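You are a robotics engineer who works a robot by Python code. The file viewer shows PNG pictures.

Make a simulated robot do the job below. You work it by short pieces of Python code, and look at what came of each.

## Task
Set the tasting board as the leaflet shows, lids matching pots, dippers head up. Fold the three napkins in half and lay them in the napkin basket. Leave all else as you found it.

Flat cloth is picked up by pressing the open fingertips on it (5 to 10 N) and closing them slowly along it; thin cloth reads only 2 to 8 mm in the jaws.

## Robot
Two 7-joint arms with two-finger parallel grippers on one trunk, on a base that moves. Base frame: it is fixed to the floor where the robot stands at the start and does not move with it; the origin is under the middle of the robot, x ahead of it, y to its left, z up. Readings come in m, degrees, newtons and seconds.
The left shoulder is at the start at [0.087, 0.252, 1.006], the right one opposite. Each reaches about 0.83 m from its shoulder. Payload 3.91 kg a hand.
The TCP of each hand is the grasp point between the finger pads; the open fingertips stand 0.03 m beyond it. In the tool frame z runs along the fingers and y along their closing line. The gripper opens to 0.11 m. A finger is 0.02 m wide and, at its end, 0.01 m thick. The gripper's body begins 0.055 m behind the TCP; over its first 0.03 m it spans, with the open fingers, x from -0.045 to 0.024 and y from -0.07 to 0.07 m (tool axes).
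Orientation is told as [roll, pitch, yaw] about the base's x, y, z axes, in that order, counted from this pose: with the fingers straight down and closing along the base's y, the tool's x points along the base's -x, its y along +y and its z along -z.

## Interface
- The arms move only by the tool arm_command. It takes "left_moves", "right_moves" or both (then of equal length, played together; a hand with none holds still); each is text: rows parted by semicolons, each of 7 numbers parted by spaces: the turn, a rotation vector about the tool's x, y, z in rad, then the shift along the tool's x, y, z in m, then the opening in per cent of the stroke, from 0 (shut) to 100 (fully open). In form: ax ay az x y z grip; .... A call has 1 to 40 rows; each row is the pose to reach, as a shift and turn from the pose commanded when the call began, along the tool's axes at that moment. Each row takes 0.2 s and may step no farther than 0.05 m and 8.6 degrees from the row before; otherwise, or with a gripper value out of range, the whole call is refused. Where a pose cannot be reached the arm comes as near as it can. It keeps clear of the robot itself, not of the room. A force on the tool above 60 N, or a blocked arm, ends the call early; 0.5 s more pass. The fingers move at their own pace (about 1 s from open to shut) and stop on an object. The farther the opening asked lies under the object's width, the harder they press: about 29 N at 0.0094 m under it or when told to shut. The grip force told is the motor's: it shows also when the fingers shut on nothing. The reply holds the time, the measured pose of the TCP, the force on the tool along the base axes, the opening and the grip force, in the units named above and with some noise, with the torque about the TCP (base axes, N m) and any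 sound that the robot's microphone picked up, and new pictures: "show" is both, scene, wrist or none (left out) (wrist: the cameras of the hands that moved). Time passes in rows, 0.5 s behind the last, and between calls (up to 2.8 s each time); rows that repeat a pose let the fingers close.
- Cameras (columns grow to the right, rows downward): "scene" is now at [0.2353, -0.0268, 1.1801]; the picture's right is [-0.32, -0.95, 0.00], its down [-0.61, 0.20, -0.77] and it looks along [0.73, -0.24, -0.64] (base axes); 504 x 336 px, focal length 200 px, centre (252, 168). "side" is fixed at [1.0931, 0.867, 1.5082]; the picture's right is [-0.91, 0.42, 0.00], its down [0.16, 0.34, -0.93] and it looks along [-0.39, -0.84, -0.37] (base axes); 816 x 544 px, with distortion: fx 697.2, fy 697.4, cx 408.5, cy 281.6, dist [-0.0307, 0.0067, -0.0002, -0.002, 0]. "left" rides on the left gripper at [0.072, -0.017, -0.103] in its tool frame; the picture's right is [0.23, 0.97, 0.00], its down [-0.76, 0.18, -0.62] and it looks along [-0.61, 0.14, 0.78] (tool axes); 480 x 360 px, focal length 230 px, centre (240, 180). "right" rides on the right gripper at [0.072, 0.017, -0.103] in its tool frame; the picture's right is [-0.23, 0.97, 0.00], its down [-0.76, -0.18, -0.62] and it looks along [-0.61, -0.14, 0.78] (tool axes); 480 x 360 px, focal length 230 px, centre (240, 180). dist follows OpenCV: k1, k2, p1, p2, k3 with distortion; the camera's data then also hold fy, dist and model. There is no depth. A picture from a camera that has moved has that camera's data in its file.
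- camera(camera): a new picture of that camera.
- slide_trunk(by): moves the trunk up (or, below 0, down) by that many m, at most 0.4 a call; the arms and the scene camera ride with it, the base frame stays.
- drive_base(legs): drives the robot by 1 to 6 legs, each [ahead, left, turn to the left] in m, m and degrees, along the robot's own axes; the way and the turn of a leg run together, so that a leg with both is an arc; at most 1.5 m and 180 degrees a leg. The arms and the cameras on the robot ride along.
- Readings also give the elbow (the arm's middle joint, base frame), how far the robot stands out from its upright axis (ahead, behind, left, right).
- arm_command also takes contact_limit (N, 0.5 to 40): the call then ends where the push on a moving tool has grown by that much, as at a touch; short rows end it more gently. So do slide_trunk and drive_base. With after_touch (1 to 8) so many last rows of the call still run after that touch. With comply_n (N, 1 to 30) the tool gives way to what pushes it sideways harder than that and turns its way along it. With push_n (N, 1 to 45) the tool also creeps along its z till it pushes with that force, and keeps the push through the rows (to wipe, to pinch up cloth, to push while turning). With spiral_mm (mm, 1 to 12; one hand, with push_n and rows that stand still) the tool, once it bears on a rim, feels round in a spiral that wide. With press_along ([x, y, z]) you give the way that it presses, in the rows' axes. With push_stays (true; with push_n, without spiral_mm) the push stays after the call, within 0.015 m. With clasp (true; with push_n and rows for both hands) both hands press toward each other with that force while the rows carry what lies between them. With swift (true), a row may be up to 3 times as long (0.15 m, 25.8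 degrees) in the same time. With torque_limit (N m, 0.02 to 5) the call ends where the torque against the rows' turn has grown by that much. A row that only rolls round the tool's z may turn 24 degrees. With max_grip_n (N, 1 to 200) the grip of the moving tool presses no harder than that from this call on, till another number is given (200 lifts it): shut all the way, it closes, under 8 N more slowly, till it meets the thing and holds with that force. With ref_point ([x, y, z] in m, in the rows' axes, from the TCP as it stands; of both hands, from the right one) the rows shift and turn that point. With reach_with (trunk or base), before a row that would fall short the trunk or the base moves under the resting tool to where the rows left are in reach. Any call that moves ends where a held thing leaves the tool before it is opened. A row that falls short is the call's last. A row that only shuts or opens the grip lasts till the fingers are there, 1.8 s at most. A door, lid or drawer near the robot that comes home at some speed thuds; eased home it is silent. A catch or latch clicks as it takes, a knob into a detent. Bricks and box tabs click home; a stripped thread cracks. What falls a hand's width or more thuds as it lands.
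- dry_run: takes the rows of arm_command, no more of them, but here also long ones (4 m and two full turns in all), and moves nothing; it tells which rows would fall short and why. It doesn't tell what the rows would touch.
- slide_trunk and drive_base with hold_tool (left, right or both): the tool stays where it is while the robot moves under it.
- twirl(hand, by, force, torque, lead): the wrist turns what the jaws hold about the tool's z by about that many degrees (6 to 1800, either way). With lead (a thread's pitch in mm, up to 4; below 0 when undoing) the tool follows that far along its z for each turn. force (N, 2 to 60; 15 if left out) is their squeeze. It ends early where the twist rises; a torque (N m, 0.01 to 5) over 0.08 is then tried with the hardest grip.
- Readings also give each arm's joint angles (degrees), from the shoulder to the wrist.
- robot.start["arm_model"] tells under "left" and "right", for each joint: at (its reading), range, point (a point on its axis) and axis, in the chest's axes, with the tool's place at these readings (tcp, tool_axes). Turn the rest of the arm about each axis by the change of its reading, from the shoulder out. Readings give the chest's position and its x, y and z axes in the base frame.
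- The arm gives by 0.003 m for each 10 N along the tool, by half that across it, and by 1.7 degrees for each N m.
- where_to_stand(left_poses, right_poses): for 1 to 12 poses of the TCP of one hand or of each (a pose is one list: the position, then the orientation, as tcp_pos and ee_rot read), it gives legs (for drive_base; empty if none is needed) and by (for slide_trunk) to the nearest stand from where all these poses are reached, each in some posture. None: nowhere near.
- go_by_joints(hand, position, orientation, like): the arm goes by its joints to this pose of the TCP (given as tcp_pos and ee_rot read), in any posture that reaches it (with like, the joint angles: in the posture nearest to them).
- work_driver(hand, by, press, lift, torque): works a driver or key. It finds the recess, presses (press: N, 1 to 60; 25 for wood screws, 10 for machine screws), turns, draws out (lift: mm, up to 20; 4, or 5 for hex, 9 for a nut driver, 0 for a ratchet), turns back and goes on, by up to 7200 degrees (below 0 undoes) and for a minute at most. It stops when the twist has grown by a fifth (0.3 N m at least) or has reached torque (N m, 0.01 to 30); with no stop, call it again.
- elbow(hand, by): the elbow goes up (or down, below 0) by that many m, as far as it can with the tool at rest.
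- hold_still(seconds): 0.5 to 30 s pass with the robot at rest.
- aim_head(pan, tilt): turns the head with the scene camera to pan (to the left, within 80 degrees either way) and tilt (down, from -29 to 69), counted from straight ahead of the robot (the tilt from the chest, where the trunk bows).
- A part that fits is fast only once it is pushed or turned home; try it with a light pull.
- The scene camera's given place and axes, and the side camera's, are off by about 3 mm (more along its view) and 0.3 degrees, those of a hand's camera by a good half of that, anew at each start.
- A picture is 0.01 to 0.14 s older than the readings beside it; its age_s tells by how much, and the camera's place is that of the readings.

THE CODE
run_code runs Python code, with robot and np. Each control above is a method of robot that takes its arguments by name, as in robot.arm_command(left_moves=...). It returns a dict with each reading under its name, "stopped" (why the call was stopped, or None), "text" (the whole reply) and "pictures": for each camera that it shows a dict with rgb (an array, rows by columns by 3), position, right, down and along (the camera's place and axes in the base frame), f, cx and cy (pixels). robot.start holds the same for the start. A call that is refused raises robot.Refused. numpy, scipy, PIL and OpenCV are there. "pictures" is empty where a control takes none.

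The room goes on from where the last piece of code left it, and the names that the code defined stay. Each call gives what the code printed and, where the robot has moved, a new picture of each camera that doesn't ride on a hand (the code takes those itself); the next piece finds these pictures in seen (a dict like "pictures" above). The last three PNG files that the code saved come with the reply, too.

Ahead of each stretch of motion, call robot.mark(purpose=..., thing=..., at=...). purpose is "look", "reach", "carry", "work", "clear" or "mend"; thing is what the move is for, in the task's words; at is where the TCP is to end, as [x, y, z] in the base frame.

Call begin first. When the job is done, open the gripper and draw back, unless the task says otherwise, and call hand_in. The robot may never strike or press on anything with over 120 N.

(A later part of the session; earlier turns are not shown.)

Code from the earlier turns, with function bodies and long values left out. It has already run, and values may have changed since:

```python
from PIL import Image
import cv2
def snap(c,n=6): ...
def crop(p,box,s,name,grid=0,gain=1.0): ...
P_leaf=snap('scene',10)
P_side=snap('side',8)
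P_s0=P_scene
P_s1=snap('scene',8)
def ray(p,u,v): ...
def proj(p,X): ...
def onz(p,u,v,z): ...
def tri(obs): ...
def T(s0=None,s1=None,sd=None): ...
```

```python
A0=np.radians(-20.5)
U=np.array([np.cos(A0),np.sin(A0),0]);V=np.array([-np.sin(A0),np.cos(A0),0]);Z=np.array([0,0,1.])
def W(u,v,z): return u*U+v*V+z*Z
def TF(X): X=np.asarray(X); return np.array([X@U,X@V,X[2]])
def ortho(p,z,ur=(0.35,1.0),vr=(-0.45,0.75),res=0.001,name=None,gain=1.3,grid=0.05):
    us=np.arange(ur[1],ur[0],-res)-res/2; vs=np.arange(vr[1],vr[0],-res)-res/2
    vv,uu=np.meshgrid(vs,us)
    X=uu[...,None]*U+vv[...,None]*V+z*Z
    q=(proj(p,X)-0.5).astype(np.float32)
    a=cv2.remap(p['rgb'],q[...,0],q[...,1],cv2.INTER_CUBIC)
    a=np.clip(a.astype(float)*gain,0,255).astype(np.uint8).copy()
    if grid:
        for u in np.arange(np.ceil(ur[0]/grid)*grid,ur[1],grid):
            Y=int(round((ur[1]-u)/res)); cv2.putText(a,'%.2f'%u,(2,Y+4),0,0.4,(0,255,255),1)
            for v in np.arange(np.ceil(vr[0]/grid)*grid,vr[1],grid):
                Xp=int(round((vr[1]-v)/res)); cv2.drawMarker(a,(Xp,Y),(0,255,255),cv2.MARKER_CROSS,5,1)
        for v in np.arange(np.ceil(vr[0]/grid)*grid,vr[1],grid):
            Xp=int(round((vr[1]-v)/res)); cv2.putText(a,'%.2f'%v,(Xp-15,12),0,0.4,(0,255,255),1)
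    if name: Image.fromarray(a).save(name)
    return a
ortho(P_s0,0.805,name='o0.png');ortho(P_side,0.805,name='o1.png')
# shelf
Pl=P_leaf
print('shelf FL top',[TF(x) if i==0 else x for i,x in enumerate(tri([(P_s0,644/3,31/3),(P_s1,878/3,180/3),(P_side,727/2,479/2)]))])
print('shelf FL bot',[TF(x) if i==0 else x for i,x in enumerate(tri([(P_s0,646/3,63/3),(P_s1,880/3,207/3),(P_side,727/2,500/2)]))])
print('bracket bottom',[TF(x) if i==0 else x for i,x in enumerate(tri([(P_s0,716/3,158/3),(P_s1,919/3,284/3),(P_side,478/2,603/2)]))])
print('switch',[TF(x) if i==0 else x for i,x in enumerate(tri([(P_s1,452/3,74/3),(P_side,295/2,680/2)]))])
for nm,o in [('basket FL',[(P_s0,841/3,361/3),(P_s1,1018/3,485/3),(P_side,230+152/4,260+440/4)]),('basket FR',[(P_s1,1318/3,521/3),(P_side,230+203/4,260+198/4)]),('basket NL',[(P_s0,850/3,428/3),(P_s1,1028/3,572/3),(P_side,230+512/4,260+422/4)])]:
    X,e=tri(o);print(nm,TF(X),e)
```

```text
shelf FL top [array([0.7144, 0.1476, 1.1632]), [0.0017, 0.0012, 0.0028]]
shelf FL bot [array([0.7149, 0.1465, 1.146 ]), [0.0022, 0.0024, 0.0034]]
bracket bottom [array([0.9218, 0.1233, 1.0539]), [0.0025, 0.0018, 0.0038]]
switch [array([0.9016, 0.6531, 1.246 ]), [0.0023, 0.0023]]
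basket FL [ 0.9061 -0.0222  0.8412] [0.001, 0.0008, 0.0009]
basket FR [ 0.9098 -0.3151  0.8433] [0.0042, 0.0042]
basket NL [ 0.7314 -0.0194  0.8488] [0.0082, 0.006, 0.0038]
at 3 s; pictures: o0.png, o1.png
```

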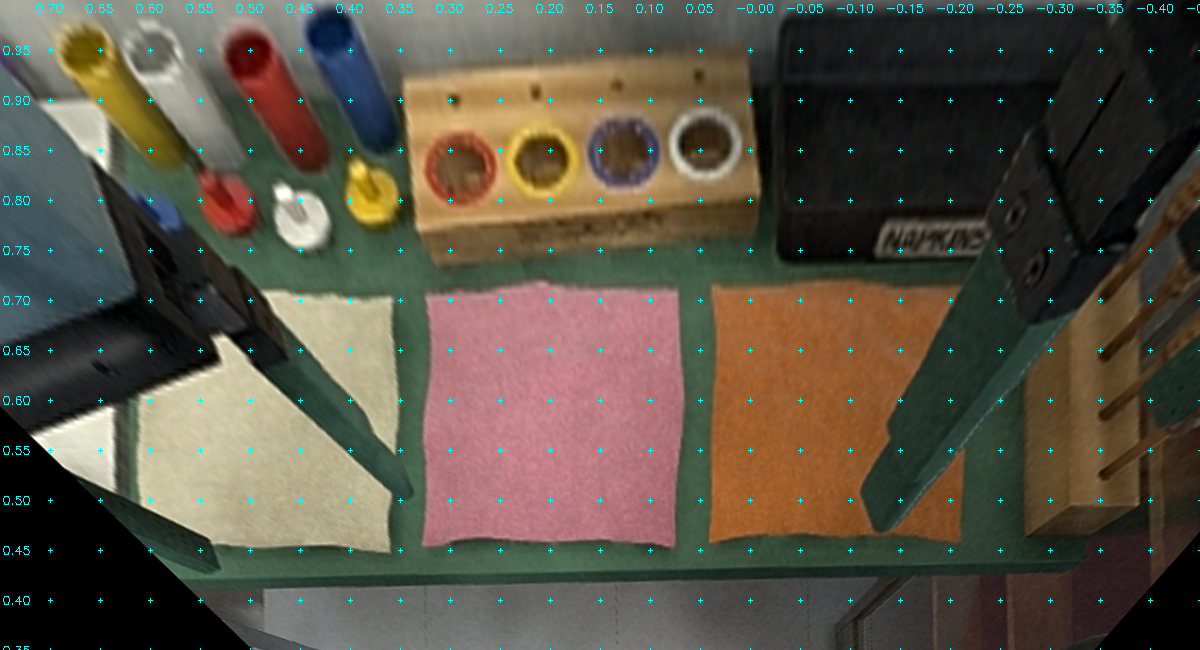

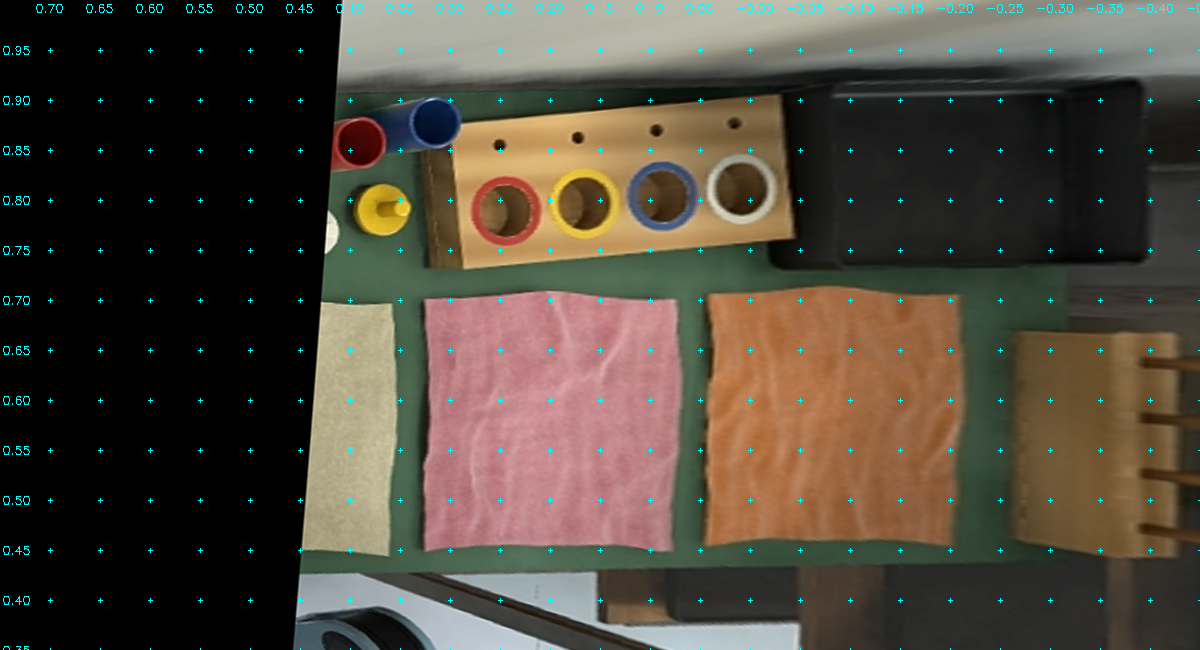

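```python
A0=np.radians(-19.7)
U=np.array([np.cos(A0),np.sin(A0),0]);V=np.array([-np.sin(A0),np.cos(A0),0])
def onv(p,u,v,vv):
    o,d=ray(p,u,v); return o+d*(vv-o@V)/(d@V)
def onu(p,u,v,uu):
    o,d=ray(p,u,v); return o+d*(uu-o@U)/(d@U)
print('floor corner cab',TF(onz(P_s0,1015/3,850/3,0)),TF(onz(P_s0,1055/3,1000/3,0)))
print('left leg foot',TF(onz(P_s0,367/3,1005/3,0)), TF(onz(P_s1,110/3,900/3,0)))
for vv in (-0.35,-0.4,-0.45,-0.5):
    print(vv,'post far (side)',TF(onv(P_side,372,150,vv)),TF(onv(P_side,388,150,vv)),'near',TF(onv(P_side,598,50,vv)),TF(onv(P_side,616,50,vv)),'leaf',TF(onv(P_leaf,1195/3,200/3,vv)),TF(onv(P_leaf,1195/3,120/3,vv)))
print('table NR corner',TF(onz(P_s0,1367/3,747/3,0.805)),'NL',TF(onz(P_s1,218/3,683/3,0.805)))
print('knee',onv(P_side,612,505,0.06), onv(P_side,585,505,0.06),'chest low',onv(P_side,655,375,0.0),onv(P_side,745,440,0.0))
crop(P_side,(370,262,490,335),12,'c1.png',grid=10,gain=1.5)
crop(P_side,(235,370,375,544),8,'c2.png',grid=10,gain=1.3)
crop(P_side,(520,60,816,544),3,'c3.png',grid=20,gain=1.5)
```

```text
floor corner cab [ 0.6701 -0.4055  0.    ] [ 0.4569 -0.4016  0.    ]
left leg foot [0.427  0.6551 0.    ] [0.412  1.3697 0.    ]
-0.35 post far (side) [ 0.6827 -0.35    1.2052] [ 0.6474 -0.35    1.2046] near [ 0.1901 -0.35    1.4148] [ 0.1498 -0.35    1.4148] leaf [ 0.6329 -0.35    1.4709] [ 0.6329 -0.35    1.5308]
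-0.4 post far (side) [ 0.6809 -0.4     1.1954] [ 0.6445 -0.4     1.1947] near [ 0.1723 -0.4     1.4118] [ 0.1306 -0.4     1.4118] leaf [ 0.684  -0.4     1.5001] [ 0.6841 -0.4     1.5676]
-0.45 post far (side) [ 0.6792 -0.45    1.1855] [ 0.6416 -0.45    1.1849] near [ 0.1545 -0.45    1.4087] [ 0.1115 -0.45    1.4088] leaf [ 0.7351 -0.45    1.5292] [ 0.7352 -0.45    1.6045]
-0.5 post far (side) [ 0.6774 -0.5     1.1756] [ 0.6386 -0.5     1.175 ] near [ 0.1367 -0.5     1.4057] [ 0.0924 -0.5     1.4057] leaf [ 0.7863 -0.5     1.5584] [ 0.7863 -0.5     1.6413]
table NR corner [ 0.4382 -0.3418  0.805 ] NL [0.43   0.6061 0.805 ]
knee [ 0.2194 -0.0148  0.5381] [ 0.2745 -0.0345  0.5429] chest low [ 0.1232 -0.0441  0.8093] [-0.0906  0.0325  0.6373]
at 3 s; pictures: c1.png, c2.png, c3.png
```

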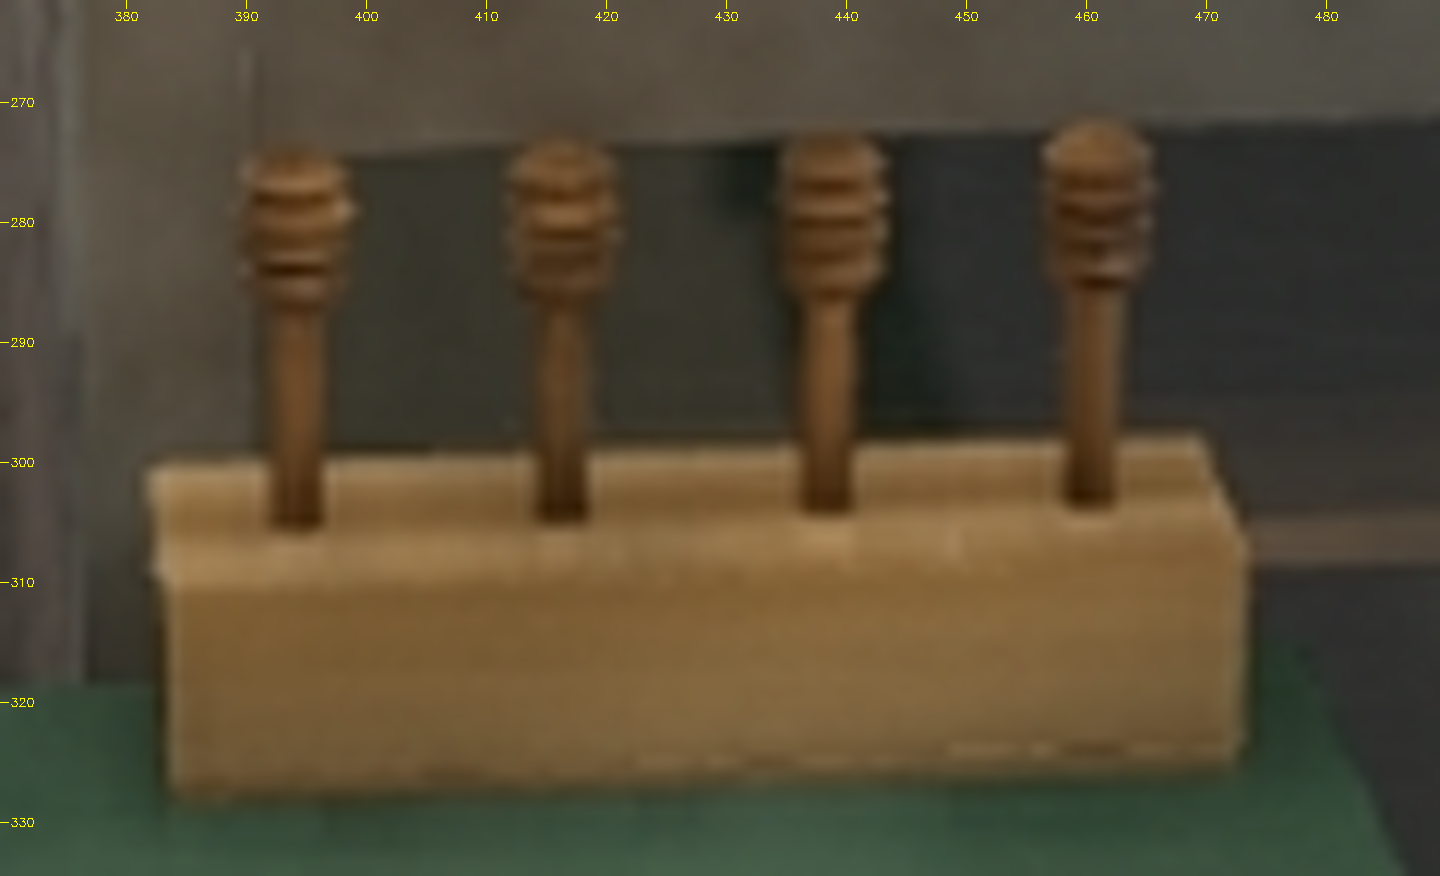

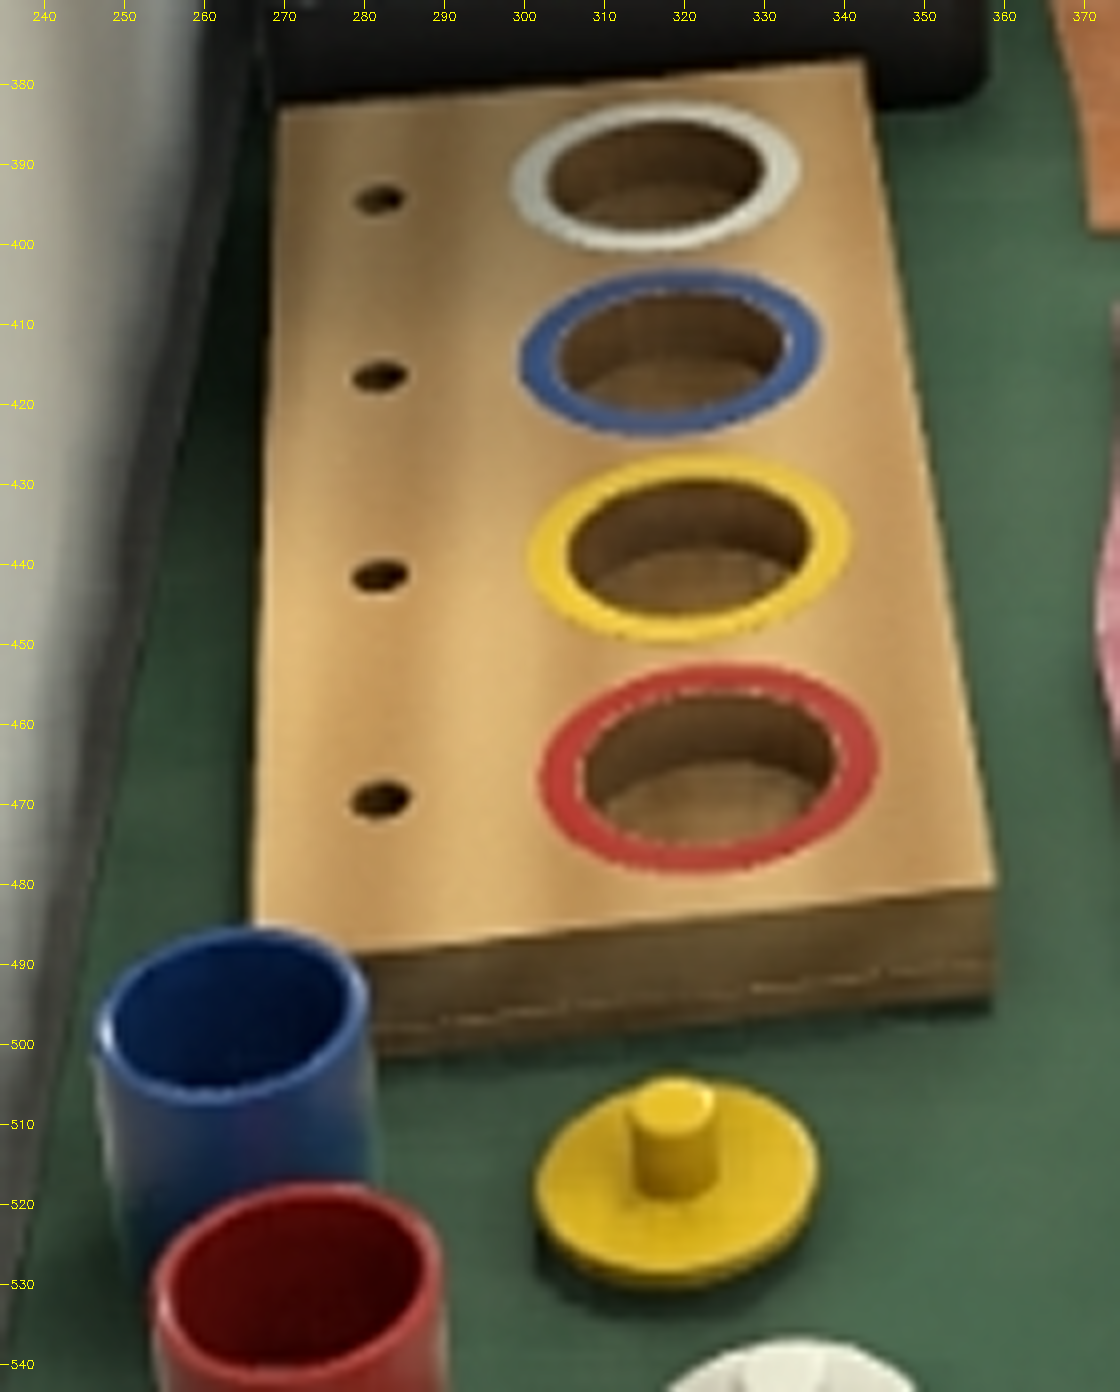

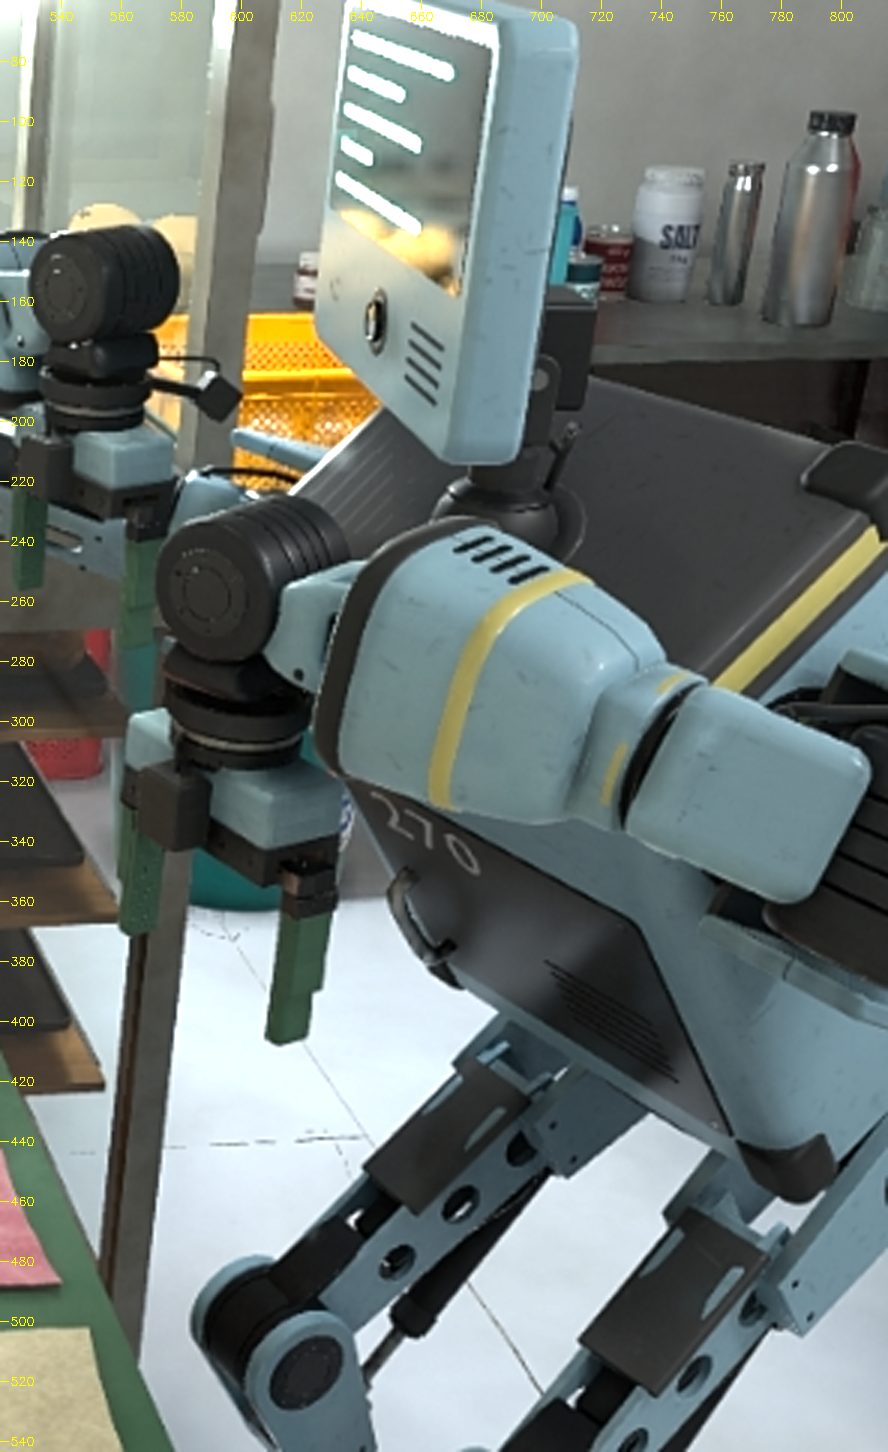

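```python
from scipy.spatial.transform import Rotation as Rot, Slerp
AM=robot.start['arm_model']
R0=np.array([[-1,0,0],[0,1,0],[0,0,-1.]])   # columns = tool axes
def rpy2R(rpy): return Rot.from_euler('xyz',rpy,degrees=True).as_matrix()@R0
def R2rpy(R): return Rot.from_matrix(R@R0.T).as_euler('xyz',degrees=True)
def fk_chest(h,q):
    m=AM[h]; R=np.eye(3); t=np.zeros(3); pts=[];axs=[]
    for i in range(7):
        p=np.array(m['point'][i]); a=np.array(m['axis'][i]); a=a/np.linalg.norm(a)
        pts.append(R@p+t); axs.append(R@a)
        Ri=Rot.from_rotvec(a*np.radians(q[i]-m['at'][i])).as_matrix()
        t=R@(p-Ri@p)+t; R=R@Ri
    return R@np.array(m['tcp'])+t, R@np.array(m['tool_axes']).T, np.array(pts), np.array(axs)
def fk(h,q,cp,cR):
    p,R,pts,axs=fk_chest(h,q); return cp+cR@p,cR@R,cp+pts@cR.T,axs@cR.T
S=robot.start
cp=np.array(S['chest position']);cR=np.array(S['chest axes']).T
for h in ('left','right'):
    p,R,pts,_=fk(h,S[h+'_joint angles'],cp,cR); print(h,p,R2rpy(R));print(pts); print([TF(x) for x in pts[[1,3,5]]])
print(robot.dry_run(left_moves="0 0 0 -0.1 0 0.05 100"))
def Rt(yaw=0,tilt=0,roll=0):
    # yaw: relative to table normal; tilt: fingers lean forward (deg); roll: about tool z first
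    return Rot.from_euler('z',np.degrees(A0)+yaw,degrees=True).as_matrix()@Rot.from_euler('y',-tilt,degrees=True).as_matrix()@R0@Rot.from_euler('z',roll,degrees=True).as_matrix()
def P6(u,v,z,R): return [round(float(x),4) for x in list(W(u,v,z))+list(R2rpy(R))]
print(robot.where_to_stand(left_poses=[P6(0.87,0.36,0.86,Rt(0,30)),P6(0.85,0.57,0.86,Rt(0,30)),P6(0.81,0.04,0.87,Rt(0,30))],right_poses=[P6(0.86,0.28,0.92,Rt(30,45)),P6(0.5,-0.3,0.92,Rt(-60,45))]))
```

```text
left [0.4562 0.1342 0.9838] [-0.0356 -0.0227 -0.1577]
[[0.0865 0.182  1.0058]
 [0.0865 0.252  1.0058]
 [0.1603 0.3097 1.0405]
 [0.3482 0.4198 1.1283]
 [0.4004 0.3343 1.1511]
 [0.4561 0.1343 1.1737]
 [0.4561 0.1342 1.1188]]
[array([-0.0035,  0.2664,  1.0058]), array([0.1863, 0.5126, 1.1283]), array([0.3841, 0.2802, 1.1737])]
right [ 0.3132 -0.1933  1.0531] [-0.0751  0.3712 -0.3917]
[[ 0.0865 -0.182   1.0058]
 [ 0.0865 -0.252   1.0058]
 [ 0.1564 -0.3205  1.0257]
 [ 0.331  -0.4623  1.0932]
 [ 0.3418 -0.3796  1.1533]
 [ 0.3144 -0.1931  1.2431]
 [ 0.3141 -0.1931  1.1881]]
[array([ 0.1664, -0.2081,  1.0058]), array([ 0.4675, -0.3237,  1.0932]), array([ 0.3611, -0.0758,  1.2431])]
{'stopped': None, 'text': 'every row is in reach', 'every row is in reach': '', 'pictures': {}}
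{'stopped': None, 'text': 'legs: [[0.375, 0.15, 0.0], [0.0, 0.0, -30.0]]\nby: 0.2', 'legs': [[0.375, 0.15, 0.0], [0.0, 0.0, -30.0]], 'by': 0.2, 'pictures': {}}
at 3 s; pictures: scene, side
```

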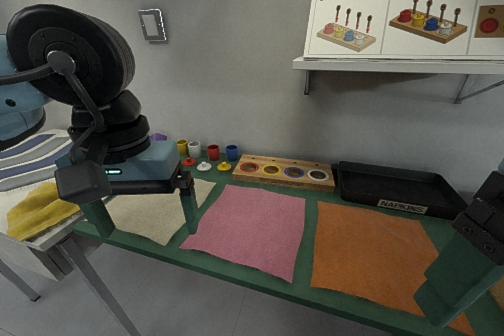

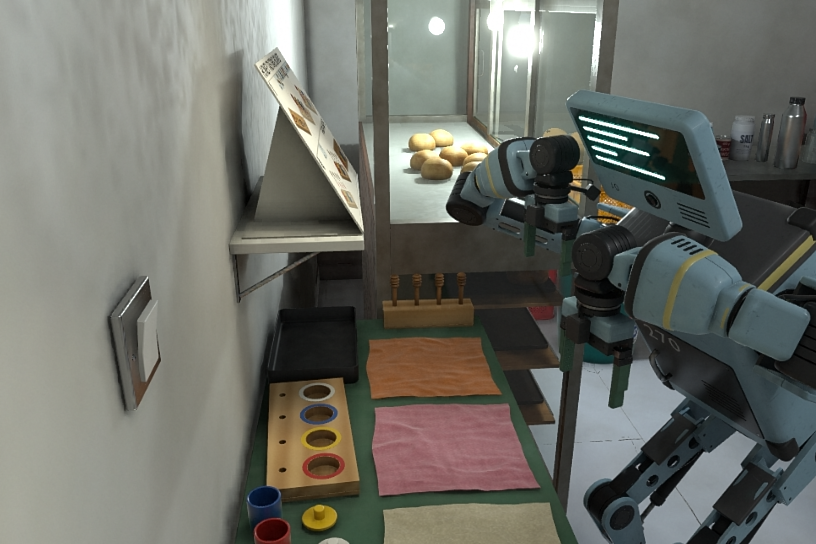

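```python
from scipy.optimize import least_squares, minimize
from scipy.ndimage import map_coordinates, gaussian_filter
def samp(p,X):
    q=proj(p,X)-0.5
    im=p['rgb'].astype(float)
    return np.stack([map_coordinates(im[...,c],[q[...,1],q[...,0]],order=1,mode='nearest') for c in range(3)],-1)
def circ_pts(c,r,ang): return np.asarray(c)+r*(np.cos(ang)[:,None]*U+np.sin(ang)[:,None]*V)
def edge_fit(p,uvz,r,w=0.003,arc=None,fixr=False,n=72,it=3,step=0.0002):
    # radial search for strongest colour edge about a horizontal circle
    u,v,z=uvz
    ang=np.radians(np.linspace(0,360,n,endpoint=False) if arc is None else np.concatenate([np.linspace(a,b,max(4,int(n*(b-a)/360))) for a,b in arc]))
    for k in range(it):
        rs=np.arange(r-w,r+w+1e-9,step)
        X=np.stack([circ_pts(W(u,v,z),ri,ang) for ri in rs],1)
        s=samp(p,X); s=gaussian_filter(s,(0,2,0))
        g=np.linalg.norm(np.gradient(s,axis=1),axis=2)
        g2=np.clip(g-0.6*g.max(1,keepdims=True),0,None)**2
        re=(g2*rs).sum(1)/(g2.sum(1)+1e-12); wt=np.sqrt(g.max(1)/g.max())
        P=np.stack([u+re*np.cos(ang),v+re*np.sin(ang)],1)
        f=lambda x:(np.hypot(P[:,0]-x[0],P[:,1]-x[1])-(r if fixr else x[2]))*wt*1000
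        o=least_squares(f,[u,v,r],loss='soft_l1',f_scale=0.3); u,v=o.x[:2]
        if not fixr: r=o.x[2]
    return np.array([u,v,z]),round(r,5),round(float(np.median(np.abs(o.fun))),2)
ZB=0.830
for nm,px in [('red',(323,465.5)),('yellow',(320.7,438)),('blue',(318.5,413.5)),('white',(316.5,391.7))]:
    c=TF(onz(P_side,px[0]+.5,px[1]+.5,ZB))
    print(nm,edge_fit(P_side,c,0.025),edge_fit(P_side,c,0.034))
for px in [(282,469.5),(282,441.5),(282,416.5),(282,394.5)]:
    c=TF(onz(P_side,px[0]+.5,px[1]+.5,ZB)); print(edge_fit(P_side,c,0.006))
c=TF(onz(P_side,264,497,0.854)); print('blue pot',edge_fit(P_side,c,0.0235,w=0.002,arc=[(-90,90),(170,270)]),edge_fit(P_side,c,0.0205,w=0.002))
c=TF(onz(P_side,319.5,517,0.814)); print('ylid',edge_fit(P_side,c,0.025,w=0.003))
a=np.hstack([ortho(P_side,z,(0.72,0.92),(0.22,0.42),0.0004,grid=0.02) for z in (0.812,0.83,0.854)]);Image.fromarray(a).save('c1.png')
for px in [(394.3,303.6),(416.3,303),(438.3,302.4),(460.3,302)]:
    print(TF(onz(P_side,px[0]+.5,px[1]+.5,0.85)))
d=np.linalg.norm(onz(P_side,416,303,0.85)-P_side['position']);print(d/697*1000,'mm/px')
g=P_side['rgb'].astype(float); rb=(g[...,0]-g[...,1]); 
print(np.round(g[289:296,388:468,0].mean(0)))
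```

```text
red (array([0.7902, 0.2672, 0.83  ]), np.float64(0.02471), 0.21) (array([0.7903, 0.2666, 0.83  ]), np.float64(0.03343), 0.17)
yellow (array([0.7964, 0.1911, 0.83  ]), np.float64(0.02542), 0.18) (array([0.7962, 0.1906, 0.83  ]), np.float64(0.0334), 0.13)
blue (array([0.8022, 0.1159, 0.83  ]), np.float64(0.02464), 0.12) (array([0.8024, 0.1155, 0.83  ]), np.float64(0.0334), 0.18)
white (array([0.8084, 0.0397, 0.83  ]), np.float64(0.02548), 0.2) (array([0.8083, 0.0391, 0.83  ]), np.float64(0.03334), 0.25)
(array([0.854, 0.272, 0.83 ]), np.float64(0.00559), 0.14)
(array([0.8599, 0.1963, 0.83  ]), np.float64(0.00572), 0.08)
(array([0.866 , 0.1206, 0.83  ]), np.float64(0.00587), 0.15)
(array([0.8719, 0.0454, 0.83  ]), np.float64(0.0055), 0.31)
blue pot (array([0.87  , 0.3652, 0.854 ]), np.float64(0.02298), 0.2) (array([0.8716, 0.3633, 0.854 ]), np.float64(0.02088), 0.13)
ylid (array([0.7944, 0.366 , 0.814 ]), np.float64(0.0253), 0.18)
[ 0.6378 -0.3105  0.85  ]
[ 0.586  -0.3095  0.85  ]
[ 0.534  -0.3084  0.85  ]
[ 0.482  -0.3062  0.85  ]
2.356341206102875 mm/px
[51. 50. 50. 43. 50. 62. 70. 67. 61. 43. 39. 38. 39. 39. 38. 38. 38. 37. 37. 37. 37. 37. 37. 37. 38. 40. 44. 54. 62. 59. 54. 43. 37. 36. 37. 37. 37. 37. 37.
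 37. 36. 36. 36. 36. 36. 35. 32. 30. 37. 56. 71. 76. 67. 38. 21. 19. 19. 19. 20. 22. 24. 27. 29. 30. 31. 30. 30. 30. 31. 33. 42. 53. 59. 65. 64. 46. 33. 32.
 31. 31.]
at 3 s; pictures: c1.png
```

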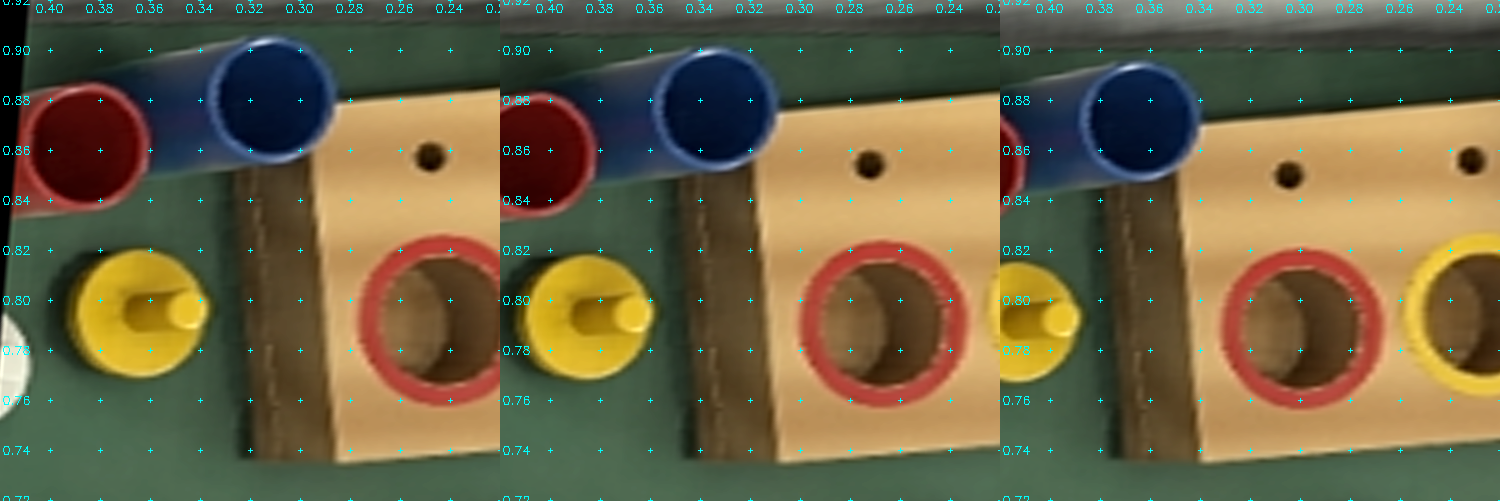

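```python
d=W(0.195,0.272,0)
robot.mark(purpose="reach",thing="pots",at=[round(float(x),3) for x in W(0.66,0.40,0.983)])
r=robot.drive_base(legs=[[float(d[0]),float(d[1]),-19.5]])
print(r['text']); S=r
b=r['robot x, y, heading']; print(TF([b[0],b[1],0]))
P_s2=snap('scene',8); P_sd2=snap('side',4)
crop(P_s2,(0,0,504,336),3,'s2.png',grid=20,gain=1.3)
PL=snap('left',4);crop(PL,(0,0,480,360),2,'l.png',grid=20,gain=1.3)
```

```text
time: 5.3
left_tcp_pos: [0.7698, 0.1221, 0.9839]
left_ee_rot: [0.0, 0.0, -19.3]
left_force: [0.2, -0.4, 0.0]
left_ft_torque: [0.05, 0.03, -0.01]
left_gripper_width: 0.11
left_grip_force: 0.2
left_joint angles: [150.5, 35.3, -90.9, 108.6, -66.1, 96.2, -105.7]
left_elbow: [0.7629, 0.4279, 1.1279]
right_tcp_pos: [0.5285, -0.1403, 1.0537]
right_ee_rot: [0.0, 0.3, -19.5]
right_force: [-0.2, 0.1, -0.1]
right_ft_torque: [-0.01, -0.02, 0.0]
right_gripper_width: 0.11
right_grip_force: 0.1
right_joint angles: [141.3, 43.2, -55.1, 128.2, -48.6, 115.5, -81.0]
right_elbow: [0.458, -0.4001, 1.093]
trunk travel left (down, up): [-0.265, 0.249]
robot x, y, heading: [0.2953, 0.1411, -19.1]
stands out: [0.5, 0.32, 0.48, 0.54]
chest position: [0.3617, 0.1216, 1.0175]
chest axes: [[0.7708, -0.2661, -0.5789], [0.3266, 0.9451, 0.0005], [0.547, -0.1895, 0.8154]]
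head pan, tilt: [-2.6, 31.7]
[0.2305 0.2324 0.    ]
at 5 s; pictures: scene, side, s2.png, l.png
```

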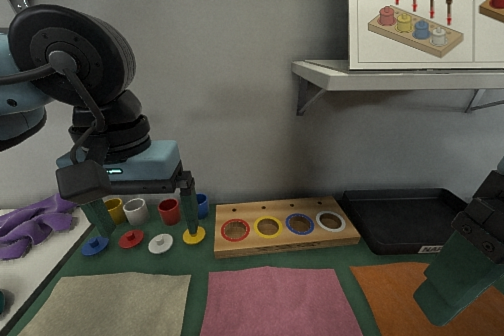

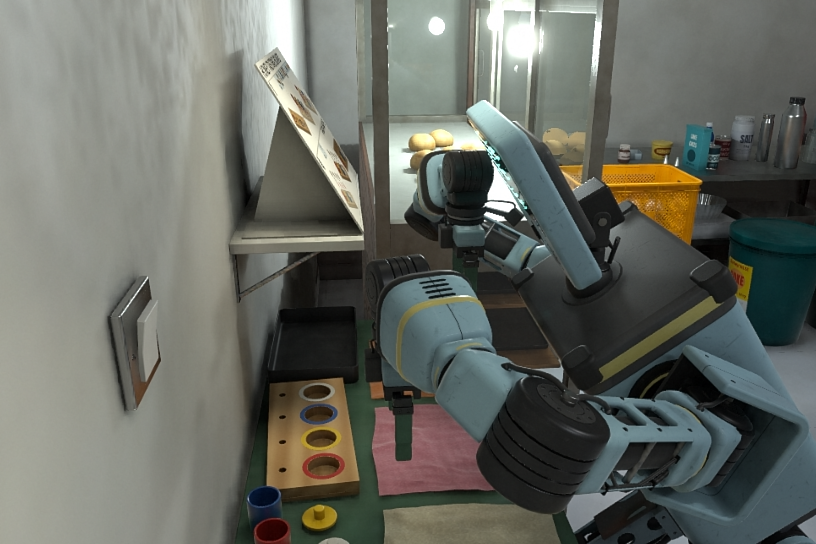

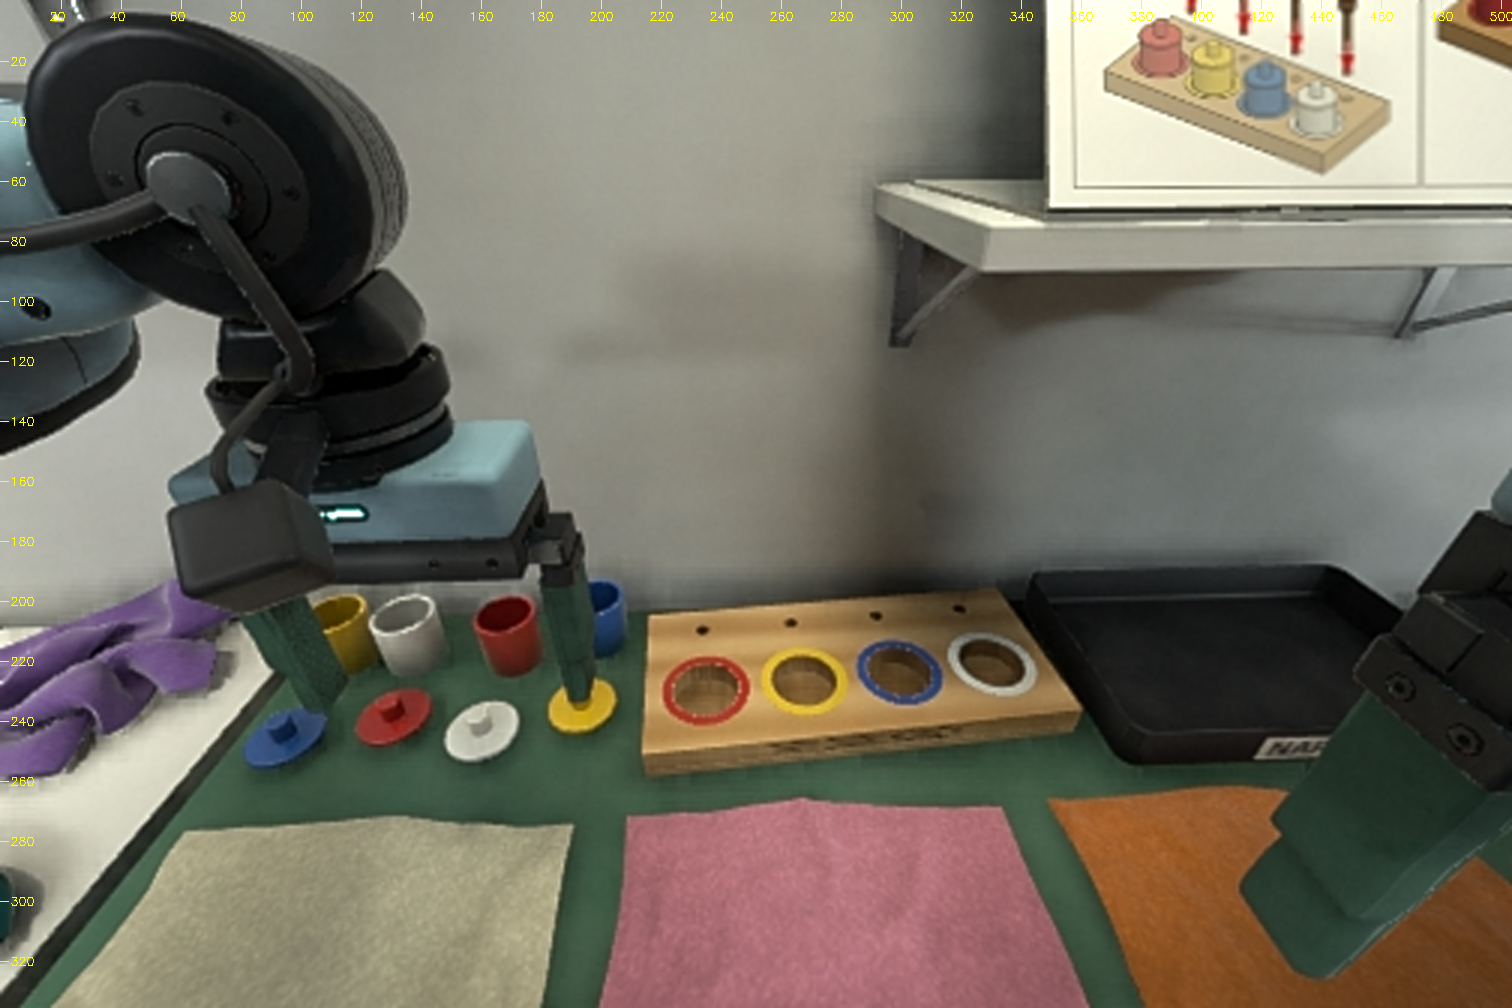

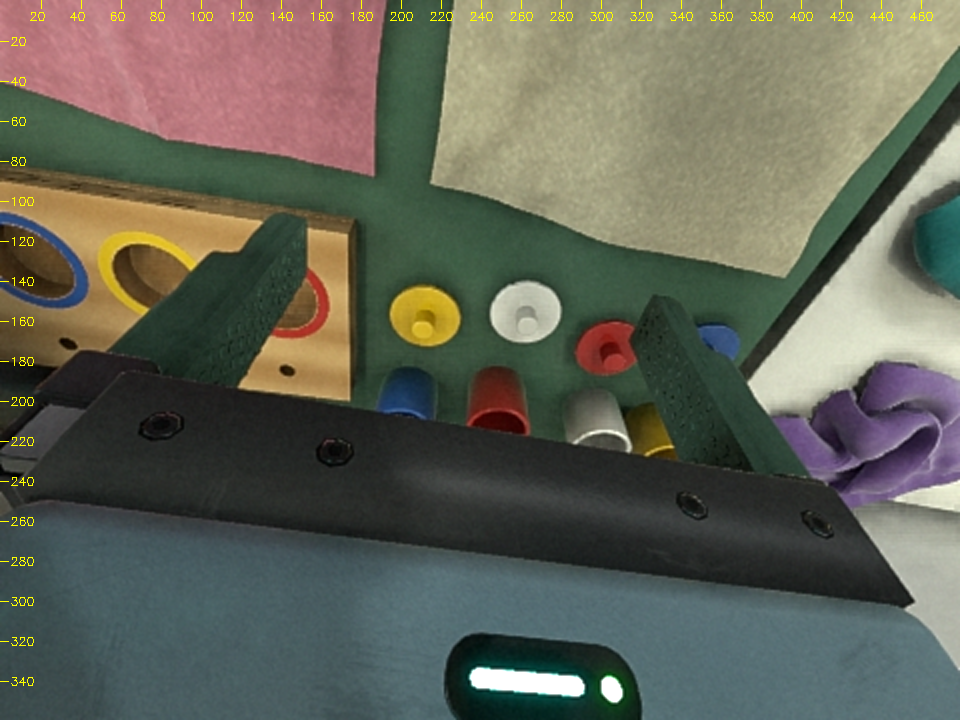

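```python
def draw_c(a,p,box,s,uvz,r,col=(0,255,0)):
    q=proj(p,circ_pts(W(*uvz),r,np.linspace(0,2*np.pi,36)))
    for x,y in (q-np.array(box[:2]))*s: cv2.circle(a,(int(x),int(y)),1,col,-1)
def show(p,box,s,name,circs=(),pts=(),gain=1.3,grid=10):
    crop(p,box,s,name,grid=grid,gain=gain); a=np.array(Image.open(name))
    for c,r in circs: draw_c(a,p,box,s,c,r)
    for c in pts:
        x,y=(proj(p,W(*c))-np.array(box[:2]))*s; cv2.drawMarker(a,(int(x),int(y)),(0,255,255),cv2.MARKER_CROSS,9,1)
    Image.fromarray(a).save(name)
cs=[]
for nm,px in [('red',(706,690)),('yellow',(805,681)),('blue',(899,672)),('white',(992,664))]:
    c=TF(onz(P_s2,px[0]/3,px[1]/3,ZB)); o=edge_fit(P_s2,c,0.0334,w=0.004);print(nm,o); cs.append(o[:2])
for px in [(702,630),(791,623),(876,616),(959,609)]: print(TF(onz(P_s2,px[0]/3,px[1]/3,ZB)))
for nm,px in [('yellow',(336,608)),('white',(403,612)),('red',(505,612)),('blue',(598,595))]:
    c=TF(onz(P_s2,px[0]/3,px[1]/3,0.855)); print('pot',nm,c); cs.append((c,0.0235))
for nm,px,pl in [('blue',(285,738),None),('red',(393,716),(609,346)),('white',(482,731),(525,311)),('yellow',(583,705),(425,315))]:
    c=TF(onz(P_s2,px[0]/3,px[1]/3,0.814)); o=edge_fit(P_s2,c,0.025,w=0.004); print('lid',nm,o); cs.append(o[:2])
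    if pl:
        c=TF(onz(PL,pl[0]/2,pl[1]/2,0.814)); print('   hand',edge_fit(PL,c,0.025,w=0.004,arc=[(60,300)]))
print(TF(onz(PL,287/2,371/2,ZB)),TF(onz(PL,68/2,343/2,ZB)), edge_fit(PL,(0.8,0.116,ZB),0.0334,w=0.005,arc=[(0,180)]))
show(P_s2,(70,185,220,265),10,'c1.png',cs)
show(PL,(130,120,390,240),6,'c2.png',cs)
```

```text
red (array([0.7926, 0.2616, 0.83  ]), np.float64(0.03334), 0.22)
yellow (array([0.7994, 0.1855, 0.83  ]), np.float64(0.03367), 0.15)
blue (array([0.8053, 0.1092, 0.83  ]), np.float64(0.03327), 0.2)
white (array([0.8118, 0.0327, 0.83  ]), np.float64(0.03384), 0.19)
[0.8569 0.2676 0.83  ]
[0.8629 0.1905 0.83  ]
[0.8692 0.1146 0.83  ]
[0.8758 0.0384 0.83  ]
pot yellow [0.8674 0.5728 0.855 ]
pot white [0.8604 0.5144 0.855 ]
pot red [0.8575 0.4297 0.855 ]
pot blue [0.8765 0.3566 0.855 ]
lid blue (array([0.7734, 0.5724, 0.814 ]), np.float64(0.02504), 0.35)
lid red (array([0.7892, 0.5011, 0.814 ]), np.float64(0.02559), 0.2)
   hand (array([0.7897, 0.4996, 0.814 ]), np.float64(0.02479), 0.32)
lid white (array([0.7737, 0.4286, 0.814 ]), np.float64(0.02597), 0.26)
   hand (array([0.7738, 0.4292, 0.814 ]), np.float64(0.02499), 0.22)
lid yellow (array([0.7949, 0.359 , 0.814 ]), np.float64(0.02562), 0.23)
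   hand (array([0.794 , 0.3613, 0.814 ]), np.float64(0.02479), 0.09)
[0.8524 0.2707 0.83  ] [0.8618 0.1236 0.83  ] (array([0.8007, 0.1187, 0.83  ]), np.float64(0.03241), 0.09)
at 5 s; pictures: c1.png, c2.png
```

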